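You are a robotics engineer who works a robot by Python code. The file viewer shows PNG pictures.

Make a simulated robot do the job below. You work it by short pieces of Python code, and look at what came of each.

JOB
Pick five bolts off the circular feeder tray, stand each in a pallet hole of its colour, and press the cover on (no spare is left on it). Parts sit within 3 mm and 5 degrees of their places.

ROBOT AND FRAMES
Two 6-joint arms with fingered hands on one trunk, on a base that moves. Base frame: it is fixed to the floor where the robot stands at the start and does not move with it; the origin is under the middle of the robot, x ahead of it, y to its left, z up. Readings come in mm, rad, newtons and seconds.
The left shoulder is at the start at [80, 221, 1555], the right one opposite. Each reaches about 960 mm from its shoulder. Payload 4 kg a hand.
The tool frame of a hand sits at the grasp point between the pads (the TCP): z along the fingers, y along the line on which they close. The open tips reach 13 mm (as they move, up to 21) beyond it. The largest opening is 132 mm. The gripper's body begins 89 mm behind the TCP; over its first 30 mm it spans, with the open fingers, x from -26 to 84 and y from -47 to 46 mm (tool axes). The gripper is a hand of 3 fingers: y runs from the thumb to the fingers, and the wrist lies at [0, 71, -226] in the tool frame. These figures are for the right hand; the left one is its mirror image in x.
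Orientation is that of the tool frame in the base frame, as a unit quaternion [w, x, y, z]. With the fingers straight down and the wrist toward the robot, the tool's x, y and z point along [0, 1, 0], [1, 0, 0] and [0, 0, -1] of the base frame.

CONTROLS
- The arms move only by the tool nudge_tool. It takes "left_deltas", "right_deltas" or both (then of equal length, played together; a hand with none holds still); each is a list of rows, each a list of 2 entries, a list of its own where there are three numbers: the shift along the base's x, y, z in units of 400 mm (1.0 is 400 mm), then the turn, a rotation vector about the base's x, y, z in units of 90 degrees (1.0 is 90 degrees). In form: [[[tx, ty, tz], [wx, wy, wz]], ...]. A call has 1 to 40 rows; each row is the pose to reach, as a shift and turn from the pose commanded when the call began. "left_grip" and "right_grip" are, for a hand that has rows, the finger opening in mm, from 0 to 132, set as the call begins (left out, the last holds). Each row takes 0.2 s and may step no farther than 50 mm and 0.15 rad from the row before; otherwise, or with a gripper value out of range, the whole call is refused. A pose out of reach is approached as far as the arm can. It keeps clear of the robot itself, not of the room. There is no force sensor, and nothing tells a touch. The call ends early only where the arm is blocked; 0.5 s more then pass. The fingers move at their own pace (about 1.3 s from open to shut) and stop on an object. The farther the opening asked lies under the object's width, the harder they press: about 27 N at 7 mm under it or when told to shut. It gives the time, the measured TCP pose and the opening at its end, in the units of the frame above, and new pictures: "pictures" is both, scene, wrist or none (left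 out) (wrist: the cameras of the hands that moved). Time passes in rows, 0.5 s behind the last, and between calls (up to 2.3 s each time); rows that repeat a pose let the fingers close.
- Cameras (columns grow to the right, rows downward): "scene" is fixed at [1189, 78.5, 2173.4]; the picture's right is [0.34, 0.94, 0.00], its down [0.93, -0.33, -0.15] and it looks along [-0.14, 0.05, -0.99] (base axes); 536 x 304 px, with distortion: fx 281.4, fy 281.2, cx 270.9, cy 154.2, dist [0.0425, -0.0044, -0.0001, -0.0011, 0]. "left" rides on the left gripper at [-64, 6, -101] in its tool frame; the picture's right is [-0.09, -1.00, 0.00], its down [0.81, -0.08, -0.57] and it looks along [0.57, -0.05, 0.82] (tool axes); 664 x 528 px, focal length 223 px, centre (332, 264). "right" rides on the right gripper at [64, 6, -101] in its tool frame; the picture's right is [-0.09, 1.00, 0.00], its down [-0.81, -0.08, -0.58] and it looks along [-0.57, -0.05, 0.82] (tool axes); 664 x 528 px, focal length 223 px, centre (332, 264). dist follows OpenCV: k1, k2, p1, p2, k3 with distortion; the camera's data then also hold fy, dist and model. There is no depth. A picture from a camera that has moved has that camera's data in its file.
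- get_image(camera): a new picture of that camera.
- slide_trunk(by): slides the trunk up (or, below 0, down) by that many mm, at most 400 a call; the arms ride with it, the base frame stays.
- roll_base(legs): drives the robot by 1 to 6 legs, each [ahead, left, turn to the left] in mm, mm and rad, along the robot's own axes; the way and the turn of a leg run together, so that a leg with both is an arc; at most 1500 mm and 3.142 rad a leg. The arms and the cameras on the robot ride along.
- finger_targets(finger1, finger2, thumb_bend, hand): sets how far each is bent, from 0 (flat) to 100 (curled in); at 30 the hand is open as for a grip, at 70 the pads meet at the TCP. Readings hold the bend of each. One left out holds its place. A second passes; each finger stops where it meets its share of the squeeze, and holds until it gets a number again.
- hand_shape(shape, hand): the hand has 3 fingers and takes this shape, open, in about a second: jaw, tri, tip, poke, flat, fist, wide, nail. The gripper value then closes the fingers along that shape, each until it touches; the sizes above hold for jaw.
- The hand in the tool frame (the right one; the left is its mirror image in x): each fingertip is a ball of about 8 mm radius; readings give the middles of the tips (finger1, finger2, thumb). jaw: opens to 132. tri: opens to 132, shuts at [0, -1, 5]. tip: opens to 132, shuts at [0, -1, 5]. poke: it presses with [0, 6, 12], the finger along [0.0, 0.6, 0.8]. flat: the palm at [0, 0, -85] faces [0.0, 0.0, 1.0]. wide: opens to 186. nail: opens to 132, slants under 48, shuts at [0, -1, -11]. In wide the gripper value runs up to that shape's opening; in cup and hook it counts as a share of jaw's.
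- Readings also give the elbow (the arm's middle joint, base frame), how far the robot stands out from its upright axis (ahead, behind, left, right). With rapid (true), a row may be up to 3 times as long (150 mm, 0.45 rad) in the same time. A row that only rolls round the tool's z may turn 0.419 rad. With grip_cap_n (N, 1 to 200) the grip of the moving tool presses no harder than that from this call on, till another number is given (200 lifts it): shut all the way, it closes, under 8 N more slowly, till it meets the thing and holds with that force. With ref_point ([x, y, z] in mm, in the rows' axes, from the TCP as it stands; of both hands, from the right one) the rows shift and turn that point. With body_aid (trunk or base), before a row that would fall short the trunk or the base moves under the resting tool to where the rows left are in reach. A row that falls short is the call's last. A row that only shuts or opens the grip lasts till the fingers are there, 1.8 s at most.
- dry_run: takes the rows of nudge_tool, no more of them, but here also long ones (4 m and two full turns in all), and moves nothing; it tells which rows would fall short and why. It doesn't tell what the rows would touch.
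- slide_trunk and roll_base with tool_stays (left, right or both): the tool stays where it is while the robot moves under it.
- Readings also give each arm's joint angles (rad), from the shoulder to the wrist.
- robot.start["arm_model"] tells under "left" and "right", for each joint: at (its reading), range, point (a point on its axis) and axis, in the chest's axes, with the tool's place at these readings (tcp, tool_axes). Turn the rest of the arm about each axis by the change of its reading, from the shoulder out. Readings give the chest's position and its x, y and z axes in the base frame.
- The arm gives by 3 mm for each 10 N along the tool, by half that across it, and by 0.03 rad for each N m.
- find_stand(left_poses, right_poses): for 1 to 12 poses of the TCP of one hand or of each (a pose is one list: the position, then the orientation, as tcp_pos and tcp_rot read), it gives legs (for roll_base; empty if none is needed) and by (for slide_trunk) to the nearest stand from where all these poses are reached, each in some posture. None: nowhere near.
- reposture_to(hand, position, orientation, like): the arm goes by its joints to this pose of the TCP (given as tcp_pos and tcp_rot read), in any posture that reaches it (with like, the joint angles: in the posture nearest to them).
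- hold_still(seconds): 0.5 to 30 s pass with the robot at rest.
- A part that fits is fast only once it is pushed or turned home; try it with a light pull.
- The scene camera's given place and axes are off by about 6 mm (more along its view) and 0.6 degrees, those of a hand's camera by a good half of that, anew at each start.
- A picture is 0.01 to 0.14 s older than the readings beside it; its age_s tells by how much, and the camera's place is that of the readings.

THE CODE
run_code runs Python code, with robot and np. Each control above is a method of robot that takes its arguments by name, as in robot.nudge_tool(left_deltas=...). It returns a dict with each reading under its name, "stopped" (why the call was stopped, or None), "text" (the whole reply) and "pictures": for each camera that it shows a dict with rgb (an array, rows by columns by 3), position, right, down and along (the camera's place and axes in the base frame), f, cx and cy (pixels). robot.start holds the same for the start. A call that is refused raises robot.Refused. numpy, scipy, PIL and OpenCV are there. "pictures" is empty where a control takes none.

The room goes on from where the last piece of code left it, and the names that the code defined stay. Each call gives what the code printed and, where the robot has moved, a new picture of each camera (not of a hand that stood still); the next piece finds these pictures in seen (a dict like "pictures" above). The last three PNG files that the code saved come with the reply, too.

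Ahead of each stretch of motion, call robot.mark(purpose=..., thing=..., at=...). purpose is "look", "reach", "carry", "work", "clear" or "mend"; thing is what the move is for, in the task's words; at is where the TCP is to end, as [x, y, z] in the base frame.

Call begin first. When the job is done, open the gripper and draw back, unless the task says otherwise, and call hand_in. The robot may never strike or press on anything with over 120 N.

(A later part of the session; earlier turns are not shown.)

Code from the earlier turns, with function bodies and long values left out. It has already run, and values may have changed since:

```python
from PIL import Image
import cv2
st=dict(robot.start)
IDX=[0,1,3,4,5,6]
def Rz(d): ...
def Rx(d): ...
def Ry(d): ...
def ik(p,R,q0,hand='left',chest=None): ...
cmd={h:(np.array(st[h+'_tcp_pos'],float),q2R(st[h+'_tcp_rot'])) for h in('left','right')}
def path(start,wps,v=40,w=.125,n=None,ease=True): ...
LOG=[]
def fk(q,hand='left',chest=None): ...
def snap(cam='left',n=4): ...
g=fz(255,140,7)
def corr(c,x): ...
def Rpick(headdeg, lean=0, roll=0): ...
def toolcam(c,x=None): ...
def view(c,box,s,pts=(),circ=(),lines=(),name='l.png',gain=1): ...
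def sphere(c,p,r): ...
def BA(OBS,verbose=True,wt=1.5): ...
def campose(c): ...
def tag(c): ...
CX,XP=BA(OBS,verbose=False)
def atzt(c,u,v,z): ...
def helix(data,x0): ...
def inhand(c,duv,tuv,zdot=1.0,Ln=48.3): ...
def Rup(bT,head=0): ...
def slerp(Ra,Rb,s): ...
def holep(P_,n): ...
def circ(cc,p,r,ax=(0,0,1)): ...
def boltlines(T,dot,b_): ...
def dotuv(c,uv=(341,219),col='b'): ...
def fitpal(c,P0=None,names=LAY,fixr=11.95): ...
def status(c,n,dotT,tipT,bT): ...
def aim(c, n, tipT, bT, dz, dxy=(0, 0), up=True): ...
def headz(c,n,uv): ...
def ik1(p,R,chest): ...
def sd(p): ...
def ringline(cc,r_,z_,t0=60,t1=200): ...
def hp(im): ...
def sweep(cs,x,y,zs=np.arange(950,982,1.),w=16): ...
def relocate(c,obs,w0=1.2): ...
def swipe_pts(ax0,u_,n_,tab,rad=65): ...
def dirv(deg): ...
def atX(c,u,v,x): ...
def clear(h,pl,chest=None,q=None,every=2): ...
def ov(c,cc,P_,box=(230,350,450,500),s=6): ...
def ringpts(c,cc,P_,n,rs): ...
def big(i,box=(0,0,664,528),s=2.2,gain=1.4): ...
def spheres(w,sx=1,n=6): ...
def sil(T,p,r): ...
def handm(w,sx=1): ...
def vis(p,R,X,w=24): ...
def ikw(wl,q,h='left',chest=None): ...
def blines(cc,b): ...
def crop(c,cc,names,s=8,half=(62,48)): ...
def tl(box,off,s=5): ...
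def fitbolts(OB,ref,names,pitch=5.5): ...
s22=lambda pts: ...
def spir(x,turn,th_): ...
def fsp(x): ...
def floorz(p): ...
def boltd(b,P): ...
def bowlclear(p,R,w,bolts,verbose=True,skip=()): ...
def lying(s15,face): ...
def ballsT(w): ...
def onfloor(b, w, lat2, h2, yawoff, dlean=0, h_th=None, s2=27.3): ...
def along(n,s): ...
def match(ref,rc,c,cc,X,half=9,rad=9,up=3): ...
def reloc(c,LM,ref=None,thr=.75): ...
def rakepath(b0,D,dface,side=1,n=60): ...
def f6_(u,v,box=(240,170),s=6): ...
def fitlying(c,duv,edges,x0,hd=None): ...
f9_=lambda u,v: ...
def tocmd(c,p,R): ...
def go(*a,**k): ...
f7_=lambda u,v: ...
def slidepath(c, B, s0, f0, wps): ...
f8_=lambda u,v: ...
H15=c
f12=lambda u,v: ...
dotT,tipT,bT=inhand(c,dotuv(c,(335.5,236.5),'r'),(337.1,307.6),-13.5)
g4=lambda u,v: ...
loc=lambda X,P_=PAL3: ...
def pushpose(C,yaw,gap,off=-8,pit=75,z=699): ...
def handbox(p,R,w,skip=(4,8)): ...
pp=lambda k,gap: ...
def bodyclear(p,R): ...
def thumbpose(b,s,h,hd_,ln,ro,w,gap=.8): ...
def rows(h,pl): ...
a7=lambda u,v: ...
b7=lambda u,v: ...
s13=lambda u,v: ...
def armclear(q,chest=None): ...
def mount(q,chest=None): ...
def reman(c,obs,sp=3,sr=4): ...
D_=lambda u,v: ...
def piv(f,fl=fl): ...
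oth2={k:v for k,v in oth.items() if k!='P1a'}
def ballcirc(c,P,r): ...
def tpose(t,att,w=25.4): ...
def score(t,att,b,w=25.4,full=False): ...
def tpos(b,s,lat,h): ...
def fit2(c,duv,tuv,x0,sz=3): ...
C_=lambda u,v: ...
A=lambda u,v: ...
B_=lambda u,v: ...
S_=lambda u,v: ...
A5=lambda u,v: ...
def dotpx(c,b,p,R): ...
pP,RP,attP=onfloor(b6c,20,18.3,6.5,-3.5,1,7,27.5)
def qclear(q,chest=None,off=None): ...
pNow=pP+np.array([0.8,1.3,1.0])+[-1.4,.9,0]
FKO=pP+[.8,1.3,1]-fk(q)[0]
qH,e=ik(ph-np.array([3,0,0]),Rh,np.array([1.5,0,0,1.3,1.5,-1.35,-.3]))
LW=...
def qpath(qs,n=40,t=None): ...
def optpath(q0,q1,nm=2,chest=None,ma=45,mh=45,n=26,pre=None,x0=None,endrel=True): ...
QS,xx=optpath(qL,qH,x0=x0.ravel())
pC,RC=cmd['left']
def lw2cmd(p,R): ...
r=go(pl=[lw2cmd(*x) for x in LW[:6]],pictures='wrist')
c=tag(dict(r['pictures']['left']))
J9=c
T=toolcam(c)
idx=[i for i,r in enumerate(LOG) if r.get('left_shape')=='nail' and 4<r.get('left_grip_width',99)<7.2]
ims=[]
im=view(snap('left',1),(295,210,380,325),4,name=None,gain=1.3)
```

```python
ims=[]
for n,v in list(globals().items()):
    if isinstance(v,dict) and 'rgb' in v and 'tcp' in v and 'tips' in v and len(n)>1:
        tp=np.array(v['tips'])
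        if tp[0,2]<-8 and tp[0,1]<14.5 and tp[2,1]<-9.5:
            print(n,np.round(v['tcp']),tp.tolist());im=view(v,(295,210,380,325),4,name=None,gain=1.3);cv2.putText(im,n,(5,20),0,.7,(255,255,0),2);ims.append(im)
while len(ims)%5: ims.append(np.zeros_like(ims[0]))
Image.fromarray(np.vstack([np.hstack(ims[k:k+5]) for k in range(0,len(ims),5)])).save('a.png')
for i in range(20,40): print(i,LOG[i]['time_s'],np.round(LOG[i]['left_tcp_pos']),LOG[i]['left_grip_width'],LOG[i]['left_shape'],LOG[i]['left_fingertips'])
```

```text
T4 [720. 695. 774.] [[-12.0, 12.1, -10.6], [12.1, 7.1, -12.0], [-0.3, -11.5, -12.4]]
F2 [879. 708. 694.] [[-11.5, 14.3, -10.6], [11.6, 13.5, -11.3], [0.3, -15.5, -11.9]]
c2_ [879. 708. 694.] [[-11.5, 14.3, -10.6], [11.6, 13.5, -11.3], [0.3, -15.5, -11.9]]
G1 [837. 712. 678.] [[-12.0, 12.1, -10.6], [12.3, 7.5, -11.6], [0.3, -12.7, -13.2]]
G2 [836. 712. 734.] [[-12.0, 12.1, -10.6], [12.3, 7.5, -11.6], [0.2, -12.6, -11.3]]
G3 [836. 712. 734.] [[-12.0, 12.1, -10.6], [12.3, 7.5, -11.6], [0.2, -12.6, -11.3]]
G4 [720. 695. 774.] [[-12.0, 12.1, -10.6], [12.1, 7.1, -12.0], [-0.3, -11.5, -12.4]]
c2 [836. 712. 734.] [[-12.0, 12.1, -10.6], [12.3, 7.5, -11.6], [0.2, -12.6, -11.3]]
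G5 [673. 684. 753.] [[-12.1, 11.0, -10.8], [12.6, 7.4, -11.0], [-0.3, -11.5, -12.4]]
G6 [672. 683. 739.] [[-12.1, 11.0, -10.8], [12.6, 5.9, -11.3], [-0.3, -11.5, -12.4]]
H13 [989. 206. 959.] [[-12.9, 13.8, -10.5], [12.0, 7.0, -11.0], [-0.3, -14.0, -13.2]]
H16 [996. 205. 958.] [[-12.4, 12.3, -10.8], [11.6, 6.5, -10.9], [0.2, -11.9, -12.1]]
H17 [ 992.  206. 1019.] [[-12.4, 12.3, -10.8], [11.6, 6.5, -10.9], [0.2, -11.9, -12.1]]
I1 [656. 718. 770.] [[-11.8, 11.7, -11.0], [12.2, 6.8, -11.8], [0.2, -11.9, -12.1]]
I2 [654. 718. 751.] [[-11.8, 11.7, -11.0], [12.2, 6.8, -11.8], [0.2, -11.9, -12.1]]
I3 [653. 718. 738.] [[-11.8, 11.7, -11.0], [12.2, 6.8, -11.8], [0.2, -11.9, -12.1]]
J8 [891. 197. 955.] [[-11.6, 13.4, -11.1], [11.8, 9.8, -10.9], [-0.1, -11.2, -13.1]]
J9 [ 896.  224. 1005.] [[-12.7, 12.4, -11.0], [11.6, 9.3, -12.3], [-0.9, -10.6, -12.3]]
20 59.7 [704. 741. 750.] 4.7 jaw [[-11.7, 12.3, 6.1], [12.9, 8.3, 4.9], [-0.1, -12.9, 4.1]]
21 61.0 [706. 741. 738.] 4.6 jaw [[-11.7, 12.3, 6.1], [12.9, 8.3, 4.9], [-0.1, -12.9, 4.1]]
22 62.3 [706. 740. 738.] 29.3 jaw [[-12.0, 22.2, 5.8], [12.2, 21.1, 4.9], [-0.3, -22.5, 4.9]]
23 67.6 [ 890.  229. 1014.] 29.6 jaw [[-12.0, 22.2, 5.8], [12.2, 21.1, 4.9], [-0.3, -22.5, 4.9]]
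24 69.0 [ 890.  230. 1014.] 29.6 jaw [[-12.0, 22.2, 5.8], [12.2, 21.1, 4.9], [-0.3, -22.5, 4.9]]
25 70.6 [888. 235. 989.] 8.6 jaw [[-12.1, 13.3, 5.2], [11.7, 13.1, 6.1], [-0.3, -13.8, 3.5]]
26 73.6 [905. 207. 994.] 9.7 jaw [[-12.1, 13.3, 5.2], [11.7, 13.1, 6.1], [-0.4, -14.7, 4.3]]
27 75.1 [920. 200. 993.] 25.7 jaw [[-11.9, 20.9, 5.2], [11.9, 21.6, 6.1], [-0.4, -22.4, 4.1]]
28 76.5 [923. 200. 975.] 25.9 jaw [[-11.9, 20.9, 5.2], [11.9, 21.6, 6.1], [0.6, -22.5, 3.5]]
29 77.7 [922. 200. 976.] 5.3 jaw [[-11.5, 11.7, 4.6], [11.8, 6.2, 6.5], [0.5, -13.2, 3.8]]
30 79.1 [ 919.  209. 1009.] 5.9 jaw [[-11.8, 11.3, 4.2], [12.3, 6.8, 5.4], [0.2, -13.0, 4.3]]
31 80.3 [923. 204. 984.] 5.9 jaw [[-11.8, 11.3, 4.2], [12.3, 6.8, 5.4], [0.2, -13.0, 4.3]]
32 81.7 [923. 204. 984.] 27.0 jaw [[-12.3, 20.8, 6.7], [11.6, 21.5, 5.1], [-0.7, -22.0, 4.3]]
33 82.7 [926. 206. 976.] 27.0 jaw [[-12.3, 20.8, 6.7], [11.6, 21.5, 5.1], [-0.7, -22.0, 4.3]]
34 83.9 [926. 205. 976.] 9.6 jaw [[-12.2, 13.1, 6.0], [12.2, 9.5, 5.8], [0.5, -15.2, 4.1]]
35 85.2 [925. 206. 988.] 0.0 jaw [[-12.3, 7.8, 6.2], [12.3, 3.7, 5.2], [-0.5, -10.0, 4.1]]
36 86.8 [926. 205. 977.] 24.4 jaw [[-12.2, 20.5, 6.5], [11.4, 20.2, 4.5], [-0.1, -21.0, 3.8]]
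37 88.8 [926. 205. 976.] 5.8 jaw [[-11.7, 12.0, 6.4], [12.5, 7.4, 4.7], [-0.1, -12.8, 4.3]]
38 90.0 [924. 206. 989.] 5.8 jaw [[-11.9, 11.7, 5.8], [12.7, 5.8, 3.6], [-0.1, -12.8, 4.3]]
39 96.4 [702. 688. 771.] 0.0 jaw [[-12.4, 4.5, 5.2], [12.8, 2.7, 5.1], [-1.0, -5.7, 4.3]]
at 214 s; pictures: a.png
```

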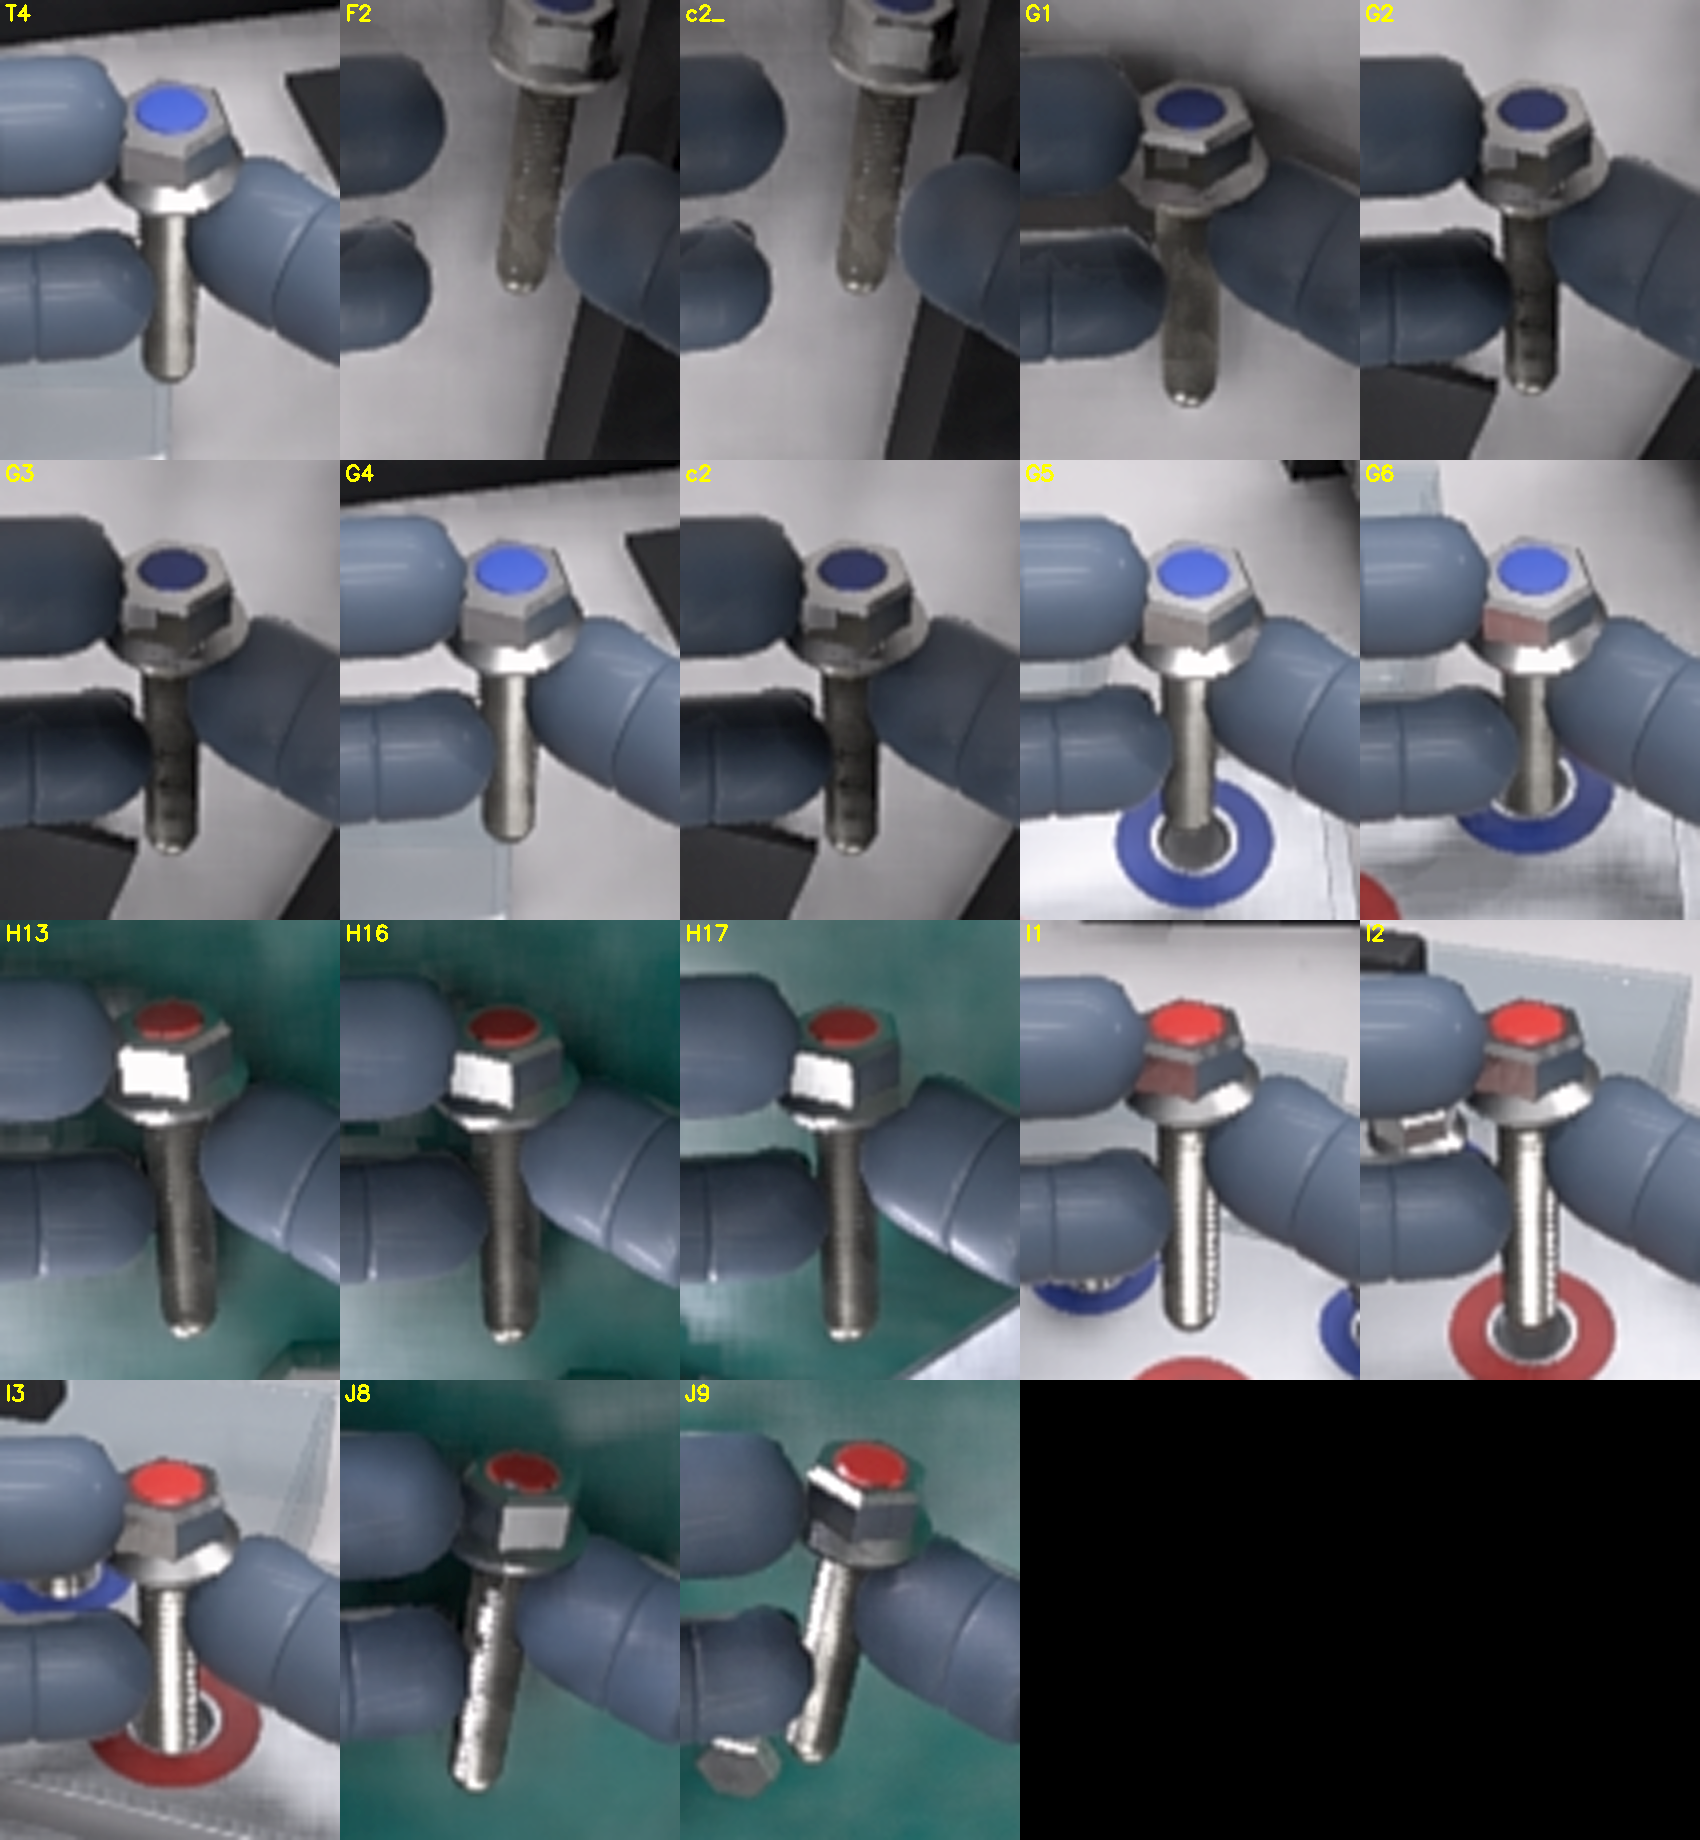

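```python
q=np.array(st['left_joint angles']);res=[]
for f in (115,125,135,145):
    for y in (204,210,216,222):
        for x in (893,900,907,914,921):
            b=lying(np.array([x,y]),f);p,R,att=onfloor(b,22,19,6.5,-3.5,1,7,27);p=p-[0,0,1.5];qq,e=ik(p-FKO,R,q);d=bowlclear(p,R,22,oth2,verbose=False);d.pop('floor');d['body']=bodyclear(p,R)-6;d['mount']=min(mount(qq))-10;d['q4']=(qq[3]-.3)*50-e;d['trk0']+=3;d['chute']-=6
            k=min(d,key=d.get);res.append((round(float(d[k]),1),f,x,y,k,round(np.degrees(np.arctan2(y-160.5,x-960)))))
res.sort(reverse=True)
for r_ in res[:14]: print(r_)
print(inhand(J9,(342.3,231.1),(328.5,300.5),-12.5))
```

```text
(13.7, 115, 914, 210, 'body', 133)
(13.2, 115, 921, 210, 'chute', 128)
(12.0, 115, 921, 216, 'P2a', 125)
(11.5, 115, 914, 204, 'chute', 137)
(11.0, 115, 907, 204, 'mount', 141)
(9.9, 115, 907, 210, 'body', 137)
(9.8, 125, 914, 210, 'chute', 133)
(9.6, 115, 914, 216, 'body', 130)
(9.2, 125, 914, 216, 'P2a', 130)
(9.2, 125, 907, 210, 'body', 137)
(9.0, 125, 907, 204, 'mount', 141)
(8.3, 115, 921, 204, 'chute', 132)
(7.3, 135, 907, 210, 'chute', 137)
(7.3, 125, 921, 216, 'P2a', 125)
(array([-18.15,  -2.64, -12.5 ]), array([29.75, -0.82, -6.53]), array([0.99, 0.04, 0.12]))
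at 214 s; pictures: none, as the robot has not moved
```

```python
bS=lying(np.array([914,211.]),120)
pD,RD,attD=onfloor(bS,20,17.8,6.5,2,1,7,29.5);pD=pD-[0,0,.8];print(pD,attD)
pl=path(LW[5],[(pD+[-3,5,24],Rpick(130,3.5,-4)),(pD+[0,0,6],RD),(pD,RD)],n=8)
for p,R in pl:
    qq,e=ik(p-FKO,R,q);print(qq[IDX].round(2),min(mount(qq)),round(bodyclear(p,R)),end='');bowlclear(p,R,7,oth2)
robot.mark(purpose='mend',thing='red bolt slipping in the pinch',at=pD.round().tolist())
r=go(pl=[lw2cmd(*x) for x in pl],pictures='wrist')
c=tag(dict(r['pictures']['left']));K1=c;c['cc']=corr(c,CX);T=toolcam(c)
view(c,(260,195,420,335),8,lines=boltlines(T,dotT,bT),gain=1.4)
print(dotuv(c,(340,234),'r'),st['robot x, y, heading'])
```

```text
[914.73 208.39 957.53] (np.float64(122.0), np.float64(3.7), np.float64(-1.3))
[ 0.05  0.98  1.04 -0.52 -1.88 -1.83] 32 54   [ 900.6  221.5 1006.8] 
[ 0.04  0.98  1.04 -0.53 -1.84 -1.88] 28 51   [ 903.4  220.1 1003. ] 
[ 0.03  0.97  1.04 -0.55 -1.79 -1.93] 24 46   [906.6 218.2 997. ] 
[ 0.02  0.95  1.04 -0.56 -1.73 -1.99] 21 41   [909.3 215.9 989.9] 
[ 0.01  0.94  1.05 -0.57 -1.68 -2.04] 19 36   [911.6 213.6 982.1] 
[ 0.01  0.92  1.06 -0.57 -1.62 -2.09] 20 28   [913.8 210.2 973.9] 
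[ 0.    0.9   1.07 -0.56 -1.57 -2.12] 22 23   [914.7 208.4 965.5] floor 5.6(f20.0)
[ 0.    0.88  1.06 -0.56 -1.55 -2.12] 26 19   [914.7 208.4 957.5] floor -2.4(f20.0)
t 216.2 stopped None chest [114.9, 374.3, 1302.5] [113.1, 374.7, -0.544]
left [913.7 211.8 958.8] err [-0.4  3.4  5. ] rot err deg [ 0.01 -0.26 -0.14] w 5.2 q [0.002, 0.881, 0.0, 1.073, -0.565, -1.555, -2.124] tips [[-12.1, 11.5, -11.3], [11.6, 9.3, -12.3], [0.1, -9.6, -13.9]]
(np.float64(344.0084124263485), np.float64(228.57023691865254)) [113.1, 374.7, -0.544]
at 216 s; pictures: scene, left, l.png
```

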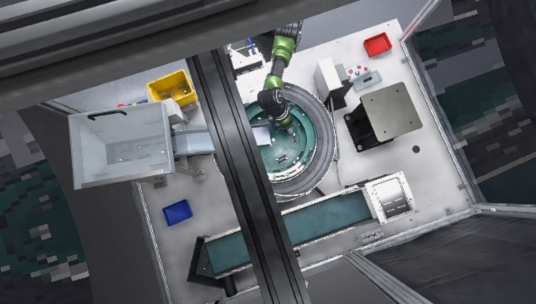

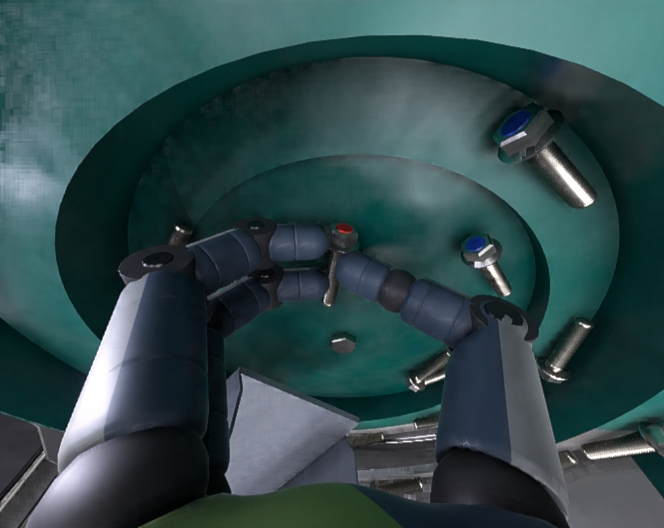

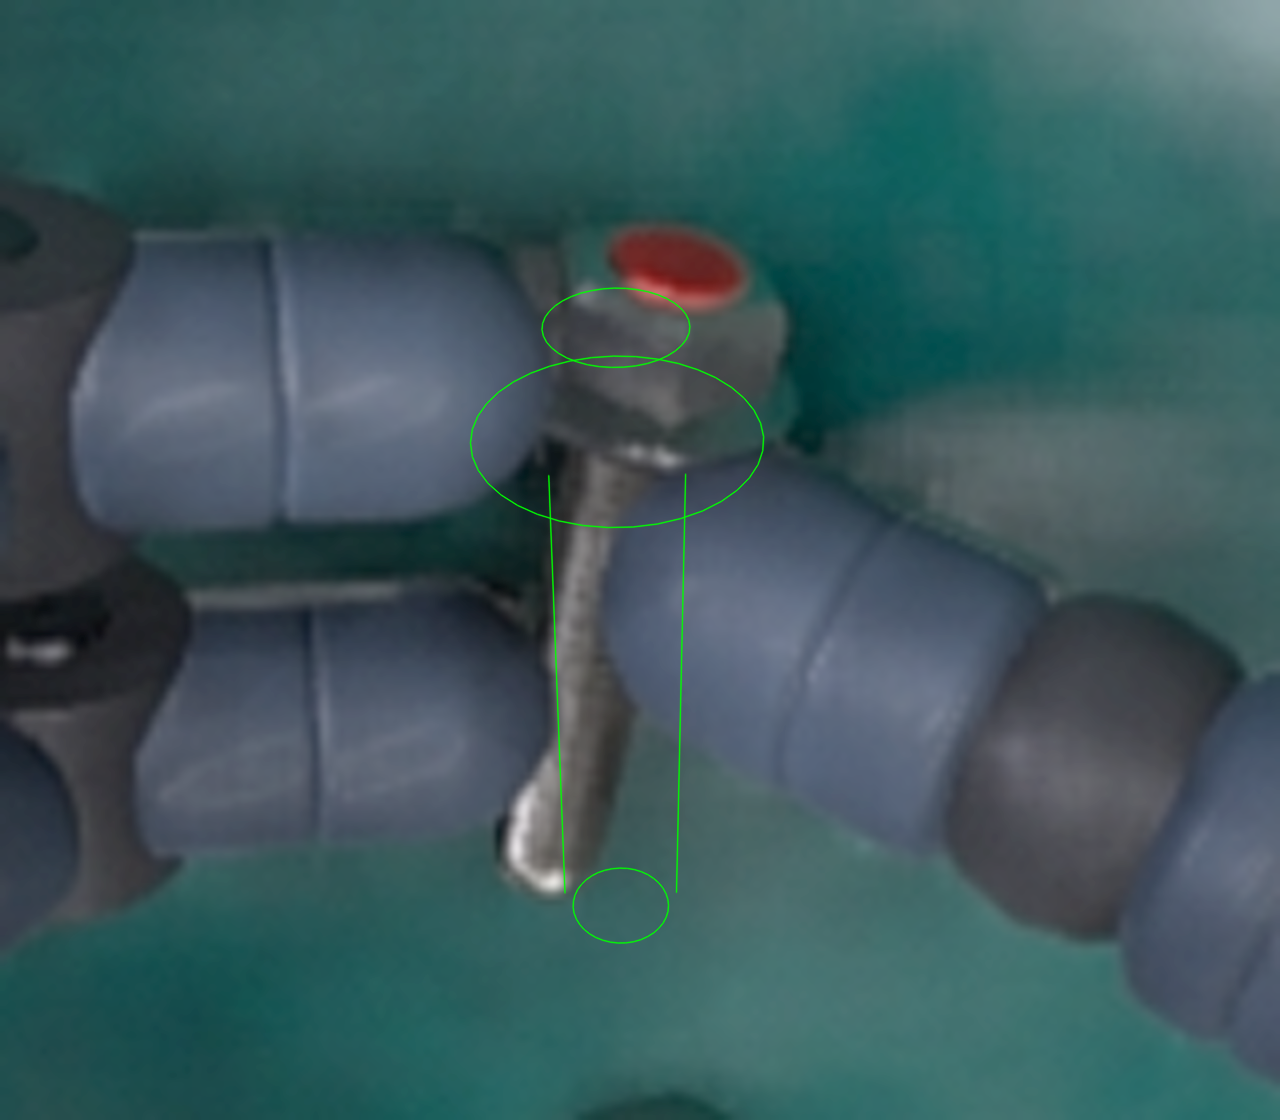

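```python
p0,R0_=cmd['left']
dT=np.array([-2.8,-1.5,0])   # tool-frame shift
p1=p0+R0_@dT+[0,0,2.2];R1=Rz(-7)@R0_
plc=[(p0+[0,0,2.0],R0_),(p0+[0,0,3.2],R0_),((p0+p1)/2+[0,0,2.3],Rz(-3.5)@R0_),(p1+[0,0,.8],R1),(p1,R1)]
r=go(pl=plc,pictures=None,left_grip=21,grip_cap_n=10)
K2=tag(snap('left',6));K2['cc']=corr(K2,CX);T=toolcam(K2)
view(K2,(260,195,420,335),8,lines=boltlines(T,dotT,bT),gain=1.4)
print(dotuv(K2,(336,234),'r'),st['robot x, y, heading'])
view(H15,(260,195,420,335),8,lines=boltlines(toolcam(H15),dotT,bT),gain=1.4,name='a.png');print(dotuv(H15,(336,234),'r'),H15['tcp'])
```

```text
t 217.7 stopped None chest [115.8, 373.5, 1303.3] [113.2, 374.6, -0.544]
left [913.8 214.3 957.6] err [-0.1  2.7  1.8] rot err deg [-0.04  0.49 -0.11] w 20.8 q [0.016, 0.86, 0.0, 1.115, -0.504, -1.517, -2.246] tips [[-11.5, 18.8, -10.8], [12.8, 18.3, -11.3], [-0.2, -18.7, -11.3]]
(np.float64(335.9948153634536), np.float64(232.19317179839877)) [113.2, 374.6, -0.544]
(np.float64(332.1756949394155), np.float64(231.18602993585174)) [992.96 201.97 959.48]
at 218 s; pictures: scene, left, l.png, a.png
```

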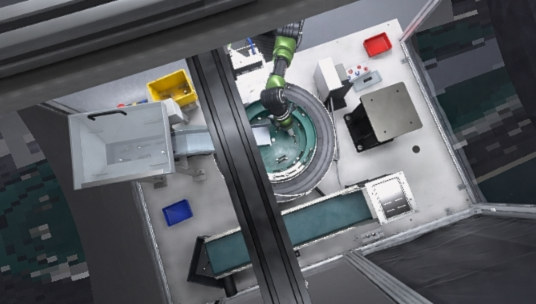

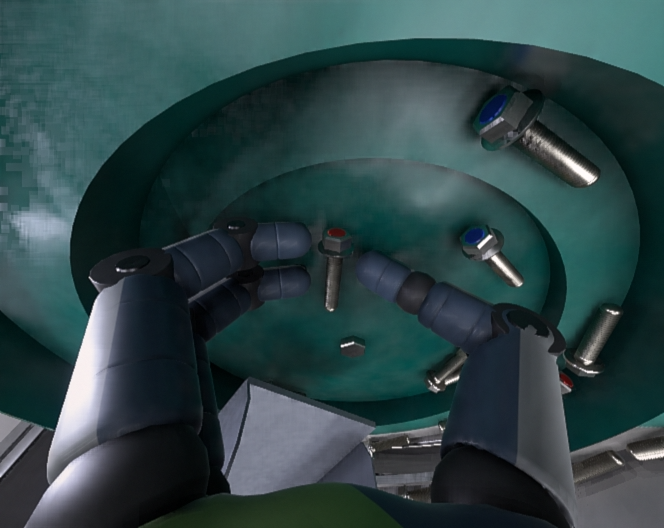

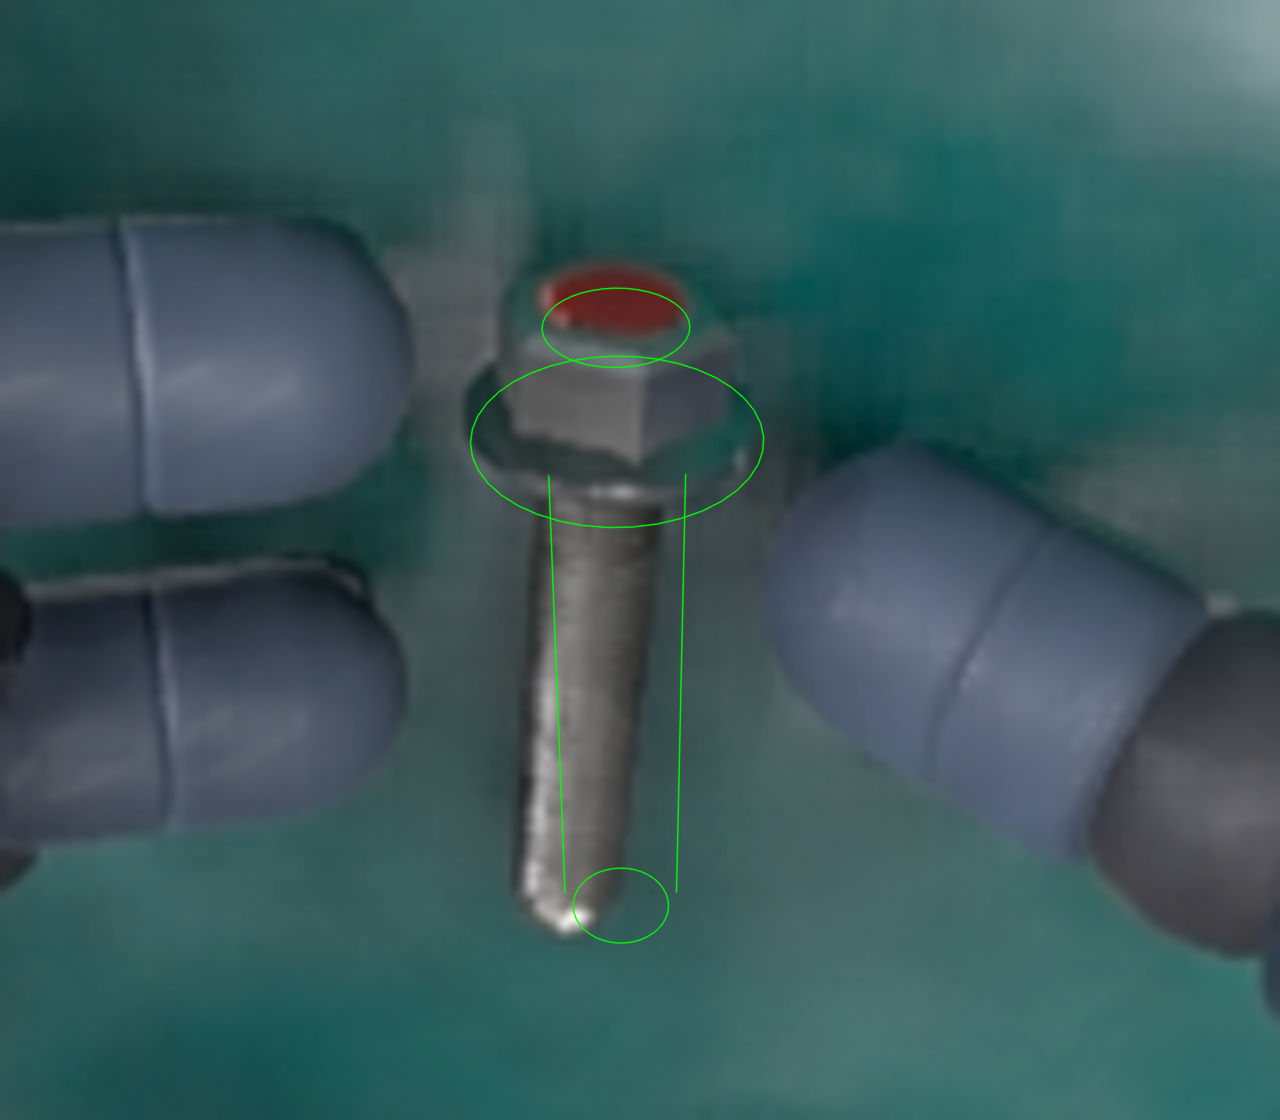

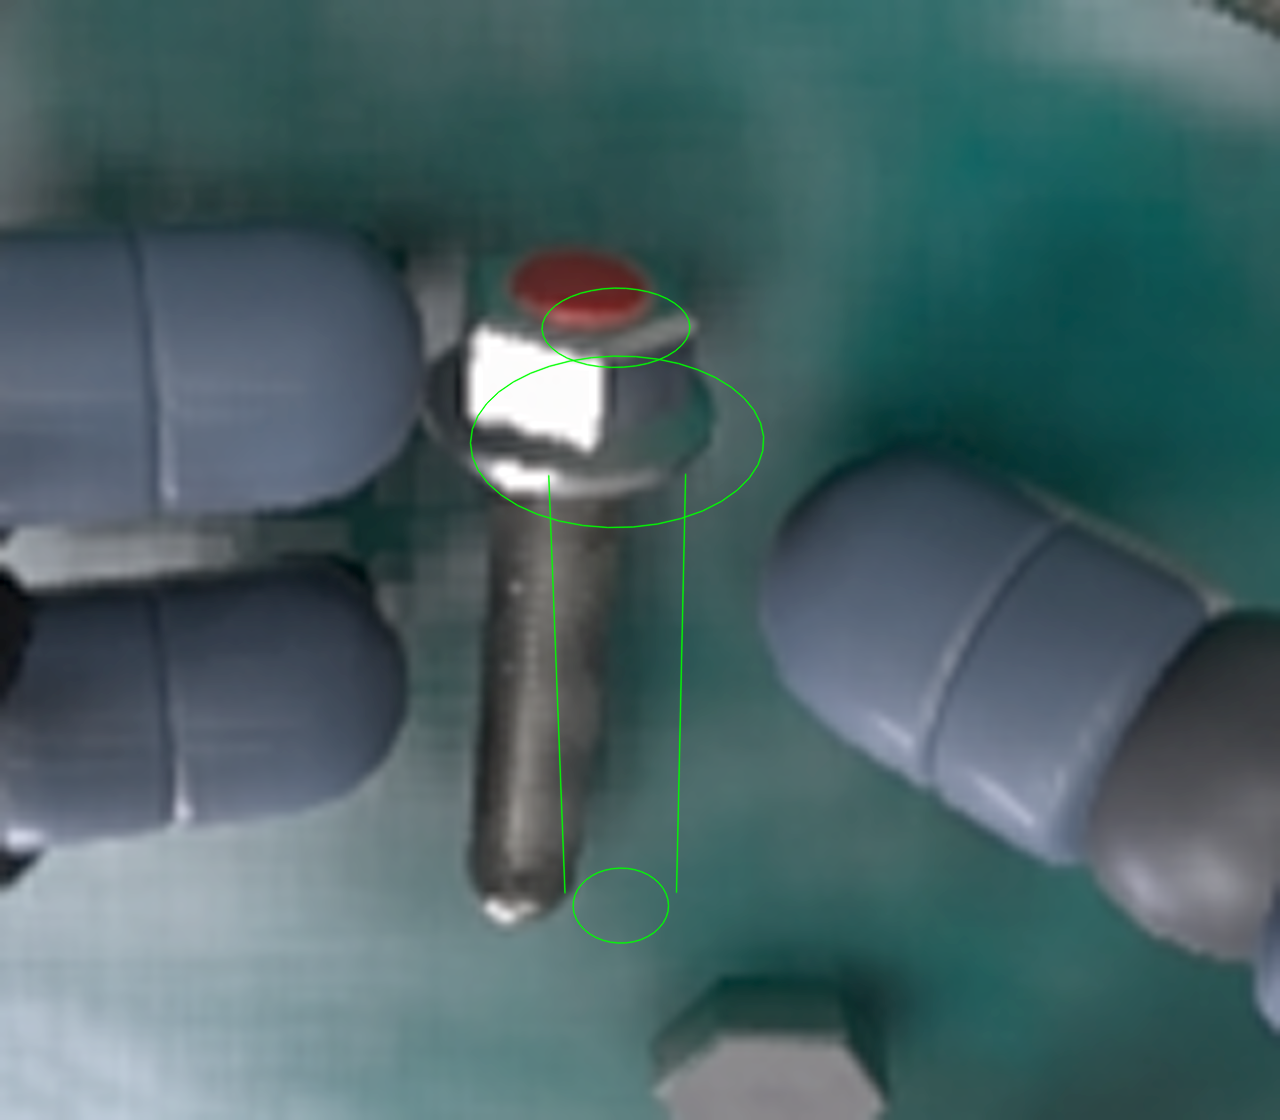

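```python
p0,R0_=cmd['left'];piv_=p0+R0_@np.array([-17,0,-13.])
R1=Rz(-4.5)@R0_;p1=piv_+Rz(-4.5)@(p0-piv_)+R0_@np.array([-2.4,-0.3,0.6])
print(p1-p0)
plc=[((p0+p1)/2+[0,0,1.8],Rz(-2.2)@R0_),(p1+[0,0,1.5],R1),(p1,R1)]
r=go(pl=plc,pictures=None)
K3=tag(snap('left',6));K3['cc']=corr(K3,CX);T=toolcam(K3)
view(K3,(260,195,420,335),8,lines=boltlines(T,dotT,bT),gain=1.4)
print(dotuv(K3,(336,234),'r'),st['robot x, y, heading'])
```

```text
[-2.04  1.73 -0.76]
t 218.7 stopped None chest [115.7, 373.6, 1303.3] [113.1, 374.7, -0.544]
left [911.9 217.3 956.7] err [0.  4.  1.7] rot err deg [-0.02 -0.06  0.18] w 20.8 q [0.023, 0.836, 0.0, 1.157, -0.469, -1.492, -2.32] tips [[-11.5, 18.8, -10.8], [12.8, 18.3, -11.3], [-0.2, -18.7, -11.3]]
(np.float64(334.7676251711615), np.float64(239.96332678454482)) [113.1, 374.7, -0.544]
at 219 s; pictures: scene, left, l.png
```

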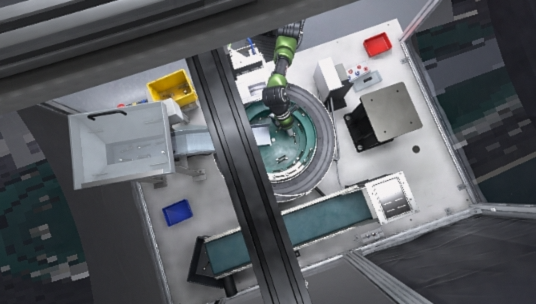

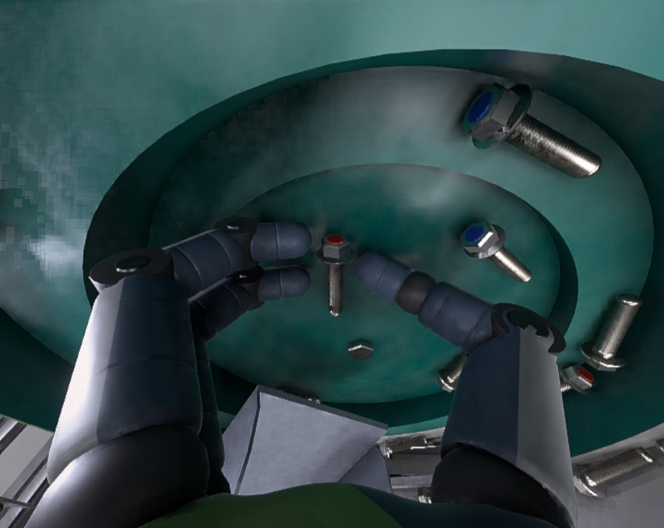

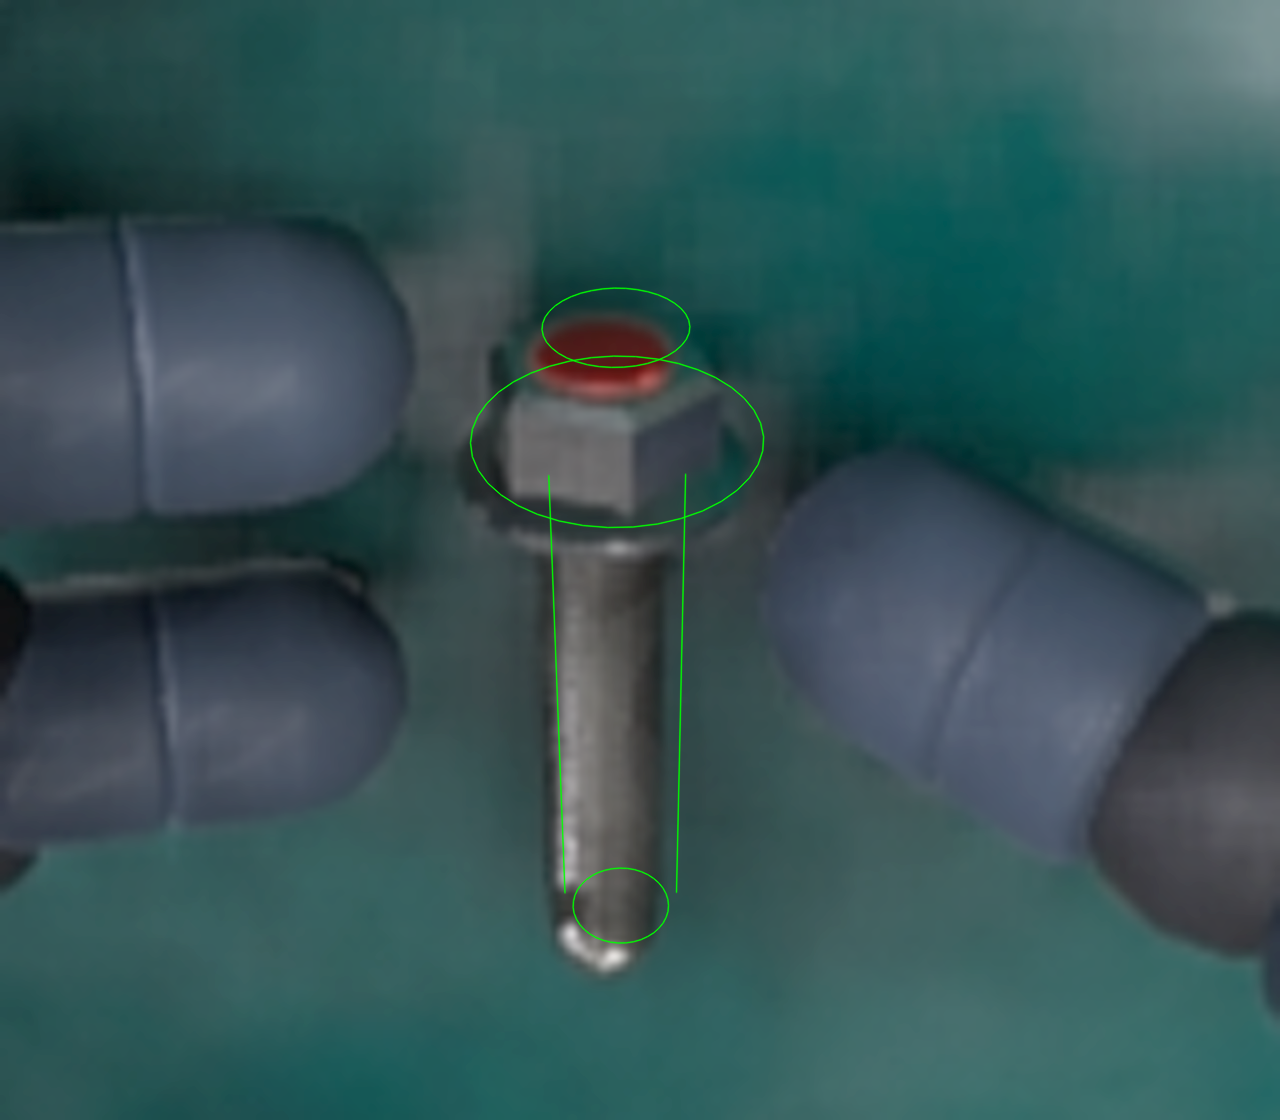

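```python
robot.mark(purpose='reach',thing='red bolt on the feeder tray',at=[912,214,956])
p0,R0_=cmd['left'];sh=R0_@np.array([0.9,0,0.2])
plc=[(p0+sh*min(1,(i+1)/2)+[0,0,-0.02*(i+1)],R0_) for i in range(9)]
r=go(pl=plc,pictures=None,left_grip=0,grip_cap_n=5)
K4=tag(snap('left',4));K4['cc']=corr(K4,CX);T=toolcam(K4)
view(K4,(260,195,420,335),8,lines=boltlines(T,dotT,bT),gain=1.4)
print(dotuv(K4,(335,236),'r'),st['robot x, y, heading'])
```

```text
t 221.0 stopped None chest [115.5, 373.7, 1303.3] [113.1, 374.7, -0.542]
left [911.  215.5 957.7] err [-1.2  3.   3. ] rot err deg [-0.02 -0.06  0.18] w 6.2 q [0.019, 0.84, 0.0, 1.15, -0.471, -1.489, -2.316] tips [[-11.7, 11.2, -11.2], [11.4, 7.3, -11.0], [1.0, -13.4, -12.3]]
(np.float64(337.488934637159), np.float64(235.99416709555666)) [113.1, 374.7, -0.542]
at 221 s; pictures: scene, left, l.png
```

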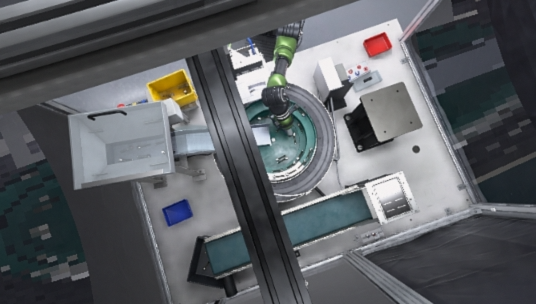

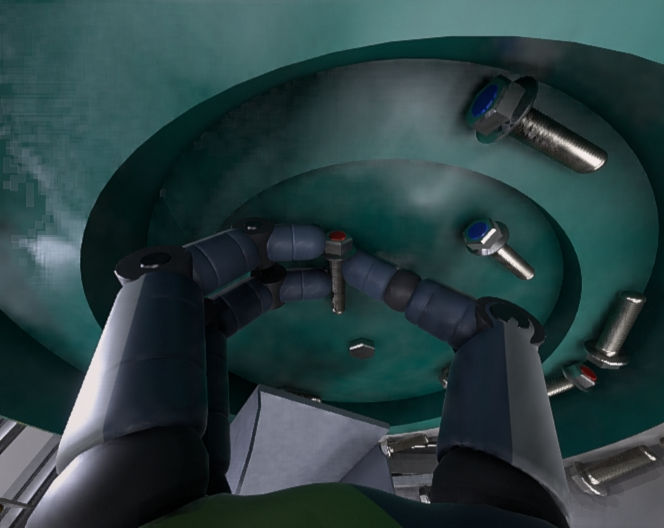

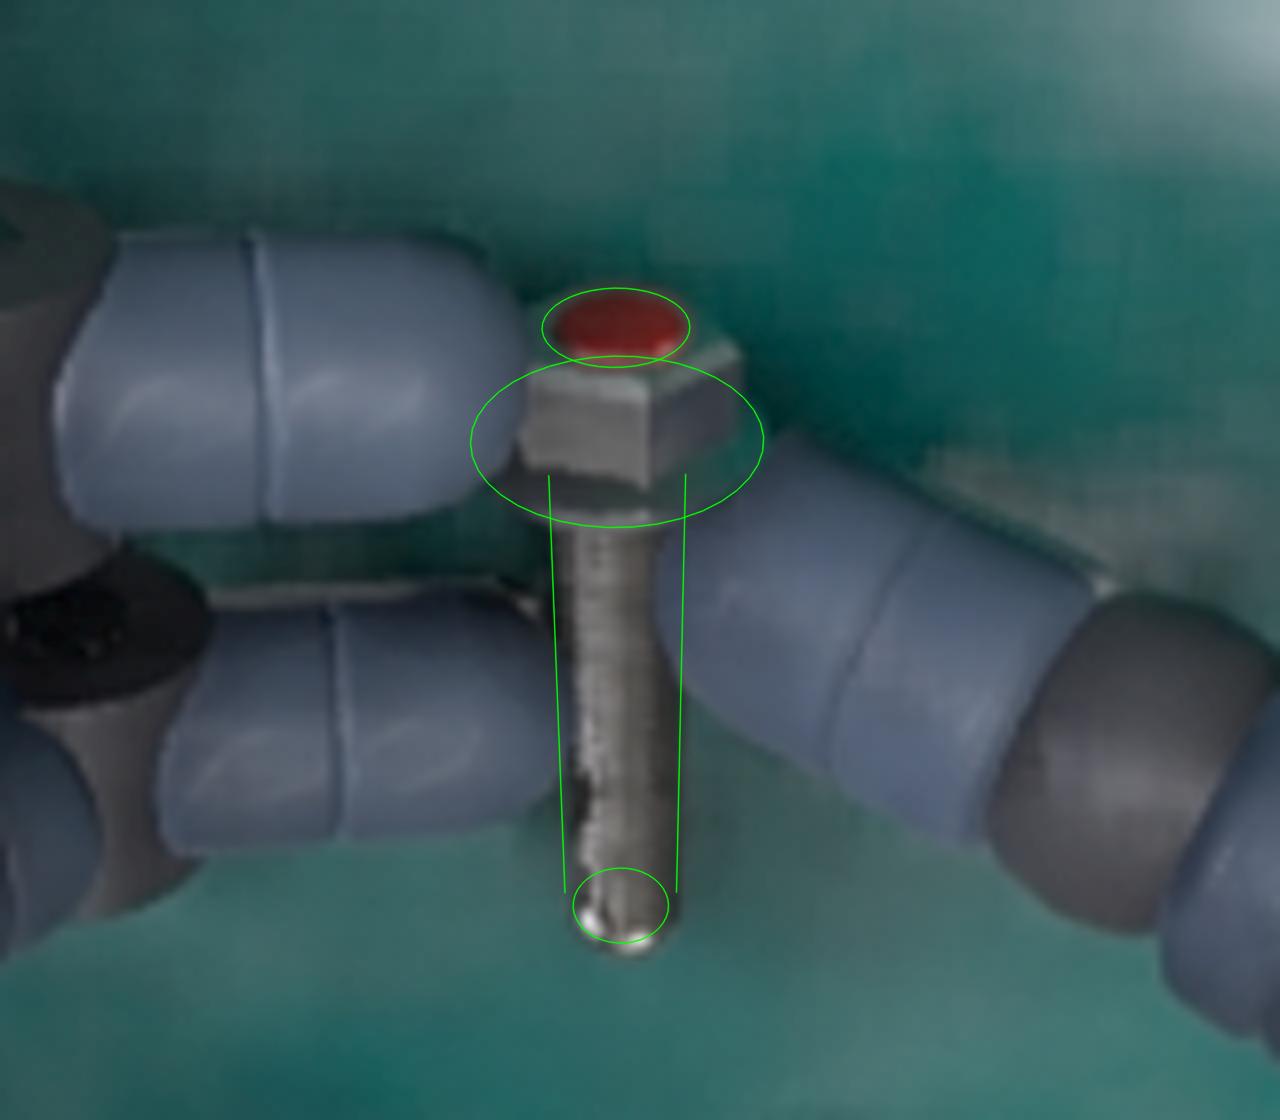

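```python
q=np.array(st['left_joint angles']);pC,RC=cmd['left']
pNow=pC+[0.5,0,2.2];RP=RC;FKO=pNow-fk(q)[0];print(FKO)
hd0=np.degrees(np.arctan2(-RC[1,0],-RC[0,0]));print(hd0)
def tilt(R,h,l,r_): return Rz(h)@R@Ry(l)@Rx(r_)
LW=[(pNow+[0,0,1.5],RC),(pNow+[0,0.3,5],RC),(pNow+[0,1.5,12],tilt(RC,0,0,-1)),(pNow+[.5,4,21],tilt(RC,1,0,-3)),(pNow+[1.5,10,35],tilt(RC,3,0,-5.5)),(pNow+[3,20,54],tilt(RC,6,0,-8)),(pNow+[6,34,77],tilt(RC,11,0,-11)),(pNow+[10,54,102],tilt(RC,17,0,-15))]
QL=[]
for p,R in LW:
    qq,e=ik(p-FKO,R,q);QL.append(qq);print(qq[IDX].round(2),round(e,1),mount(qq),round(bodyclear(p,R)),end='');bowlclear(p,R,6,oth2)
qL=qq
QS,xx=optpath(qL,qH,x0=xx)
for qq in qpath(QS,16):
    a,ia,h,ih,p,R=qclear(qq);print(qq[IDX].round(2),p.round(),'z',R[:,2].round(2),'cam',(-R[:,0]).round(2),round(a),ia,round(h),ih)
robot.mark(purpose='carry',thing='red bolt to the red pallet hole',at=[716,788,750])
r=go(pl=[lw2cmd(*x) for x in LW[:5]],pictures='wrist')
c=tag(dict(r['pictures']['left']));K5=c;c['cc']=corr(c,CX);T=toolcam(c)
view(c,(260,195,420,335),8,lines=boltlines(T,dotT,bT),gain=1.4)
print(dotuv(c,(338,234),'r'),st['robot x, y, heading'])
```

```text
[ 6.19 -2.23 -4.2 ]
110.6397550779055
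[ 0.02  0.84  1.15 -0.47 -1.49 -2.32] 0.0 [42, 47, 68, 31] 17   [912.7 212.5 958.4] floor -0.8(th0.0)
[ 0.02  0.85  1.15 -0.47 -1.5  -2.32] 0.0 [40, 45, 66, 29] 20   [912.7 212.8 961.9] floor 2.7(th0.0)
[ 0.03  0.86  1.15 -0.45 -1.52 -2.33] 0.0 [39, 43, 62, 29] 26   [912.7 214.  968.9] 
[ 0.04  0.89  1.13 -0.43 -1.55 -2.33] 0.0 [41, 44, 61, 32] 34   [913.2 216.5 977.9] 
[ 0.06  0.92  1.11 -0.41 -1.6  -2.33] 0.0 [45, 46, 60, 38] 43   [914.2 222.5 991.9] 
[ 0.08  0.96  1.1  -0.38 -1.67 -2.31] 0.0 [53, 53, 62, 49] 59   [ 915.7  232.5 1010.9] 
[ 0.12  1.01  1.07 -0.37 -1.74 -2.27] 0.0 [67, 66, 71, 66] 81   [ 918.7  246.5 1033.9] 
[ 0.16  1.06  1.05 -0.33 -1.83 -2.22] 0.0 [92, 90, 92, 93] 99   [ 922.7  266.5 1058.9] 
[ 0.16  1.06  1.05 -0.33 -1.83 -2.22] [ 923.  266. 1059.] z [-0.19 -0.22 -0.96] cam [-0.61  0.79 -0.06] 77 18 50 20
[ 0.28  1.    1.19 -0.12 -1.87 -2.07] [ 930.  292. 1071.] z [-0.14 -0.46 -0.88] cam [-0.72  0.66 -0.23] 123 20 40 20
[ 0.39  0.94  1.31  0.08 -1.9  -1.92] [ 931.  322. 1085.] z [-0.07 -0.65 -0.76] cam [-0.8   0.49 -0.35] 134 20 43 20
[ 0.51  0.86  1.42  0.27 -1.92 -1.77] [ 926.  357. 1095.] z [-0.   -0.79 -0.62] cam [-0.86  0.32 -0.4 ] 153 19 60 20
[ 0.62  0.78  1.51  0.45 -1.93 -1.63] [ 915.  395. 1098.] z [ 0.07 -0.88 -0.47] cam [-0.91  0.14 -0.4 ] 133 5 86 20
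[ 0.73  0.7   1.55  0.62 -1.93 -1.48] [ 902.  434. 1091.] z [ 0.15 -0.94 -0.31] cam [-0.94 -0.04 -0.33] 97 5 84 19
[ 0.84  0.6   1.58  0.79 -1.92 -1.34] [ 885.  476. 1075.] z [ 0.24 -0.96 -0.15] cam [-0.96 -0.21 -0.2 ] 70 5 53 5
[ 0.95  0.48  1.61  0.96 -1.89 -1.2 ] [ 864.  519. 1056.] z [ 0.37 -0.93  0.01] cam [-0.93 -0.37 -0.03] 65 5 52 5
[ 1.07  0.36  1.63  1.11 -1.85 -1.05] [ 842.  562. 1037.] z [ 0.52 -0.84  0.16] cam [-0.85 -0.5   0.16] 92 11 51 5
[ 1.17  0.25  1.64  1.24 -1.8  -0.92] [ 820.  603. 1017.] z [ 0.66 -0.7   0.27] cam [-0.75 -0.57  0.35] 89 11 51 11
[ 1.25  0.17  1.64  1.32 -1.75 -0.8 ] [804. 641. 996.] z [ 0.78 -0.55  0.31] cam [-0.62 -0.59  0.52] 81 10 44 11
[ 1.32  0.1   1.63  1.38 -1.69 -0.69] [791. 676. 970.] z [ 0.87 -0.38  0.3 ] cam [-0.48 -0.58  0.66] 75 10 47 10
[ 1.38  0.04  1.59  1.42 -1.62 -0.58] [777. 711. 933.] z [ 0.94 -0.2   0.27] cam [-0.33 -0.51  0.79] 75 10 44 10
[ 1.44 -0.01  1.53  1.46 -1.54 -0.48] [760. 743. 885.] z [ 0.98 -0.01  0.19] cam [-0.18 -0.4   0.9 ] 83 10 53 10
[ 1.48 -0.05  1.45  1.49 -1.44 -0.39] [740. 770. 828.] z [0.99 0.16 0.07] cam [-0.03 -0.25  0.97] 66 8 66 17
[ 1.52 -0.08  1.36  1.5  -1.34 -0.31] [717. 789. 766.] z [ 0.95  0.3  -0.07] cam [ 0.1  -0.09  0.99] 42 4 12 8
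t 222.6 stopped None chest [115.8, 373.7, 1303.3] [113.1, 374.6, -0.544]
left [914.2 224.  992. ] err [0.5 1.5 2.3] rot err deg [ 0.02  0.08 -0.21] w 6.2 q [0.059, 0.925, 0.0, 1.107, -0.405, -1.599, -2.33] tips [[-11.7, 11.2, -11.2], [12.1, 6.8, -13.1], [1.0, -13.4, -12.3]]
(np.float64(338.15109521680824), np.float64(235.80733124720606)) [113.1, 374.6, -0.544]
at 223 s; pictures: scene, left, l.png
```

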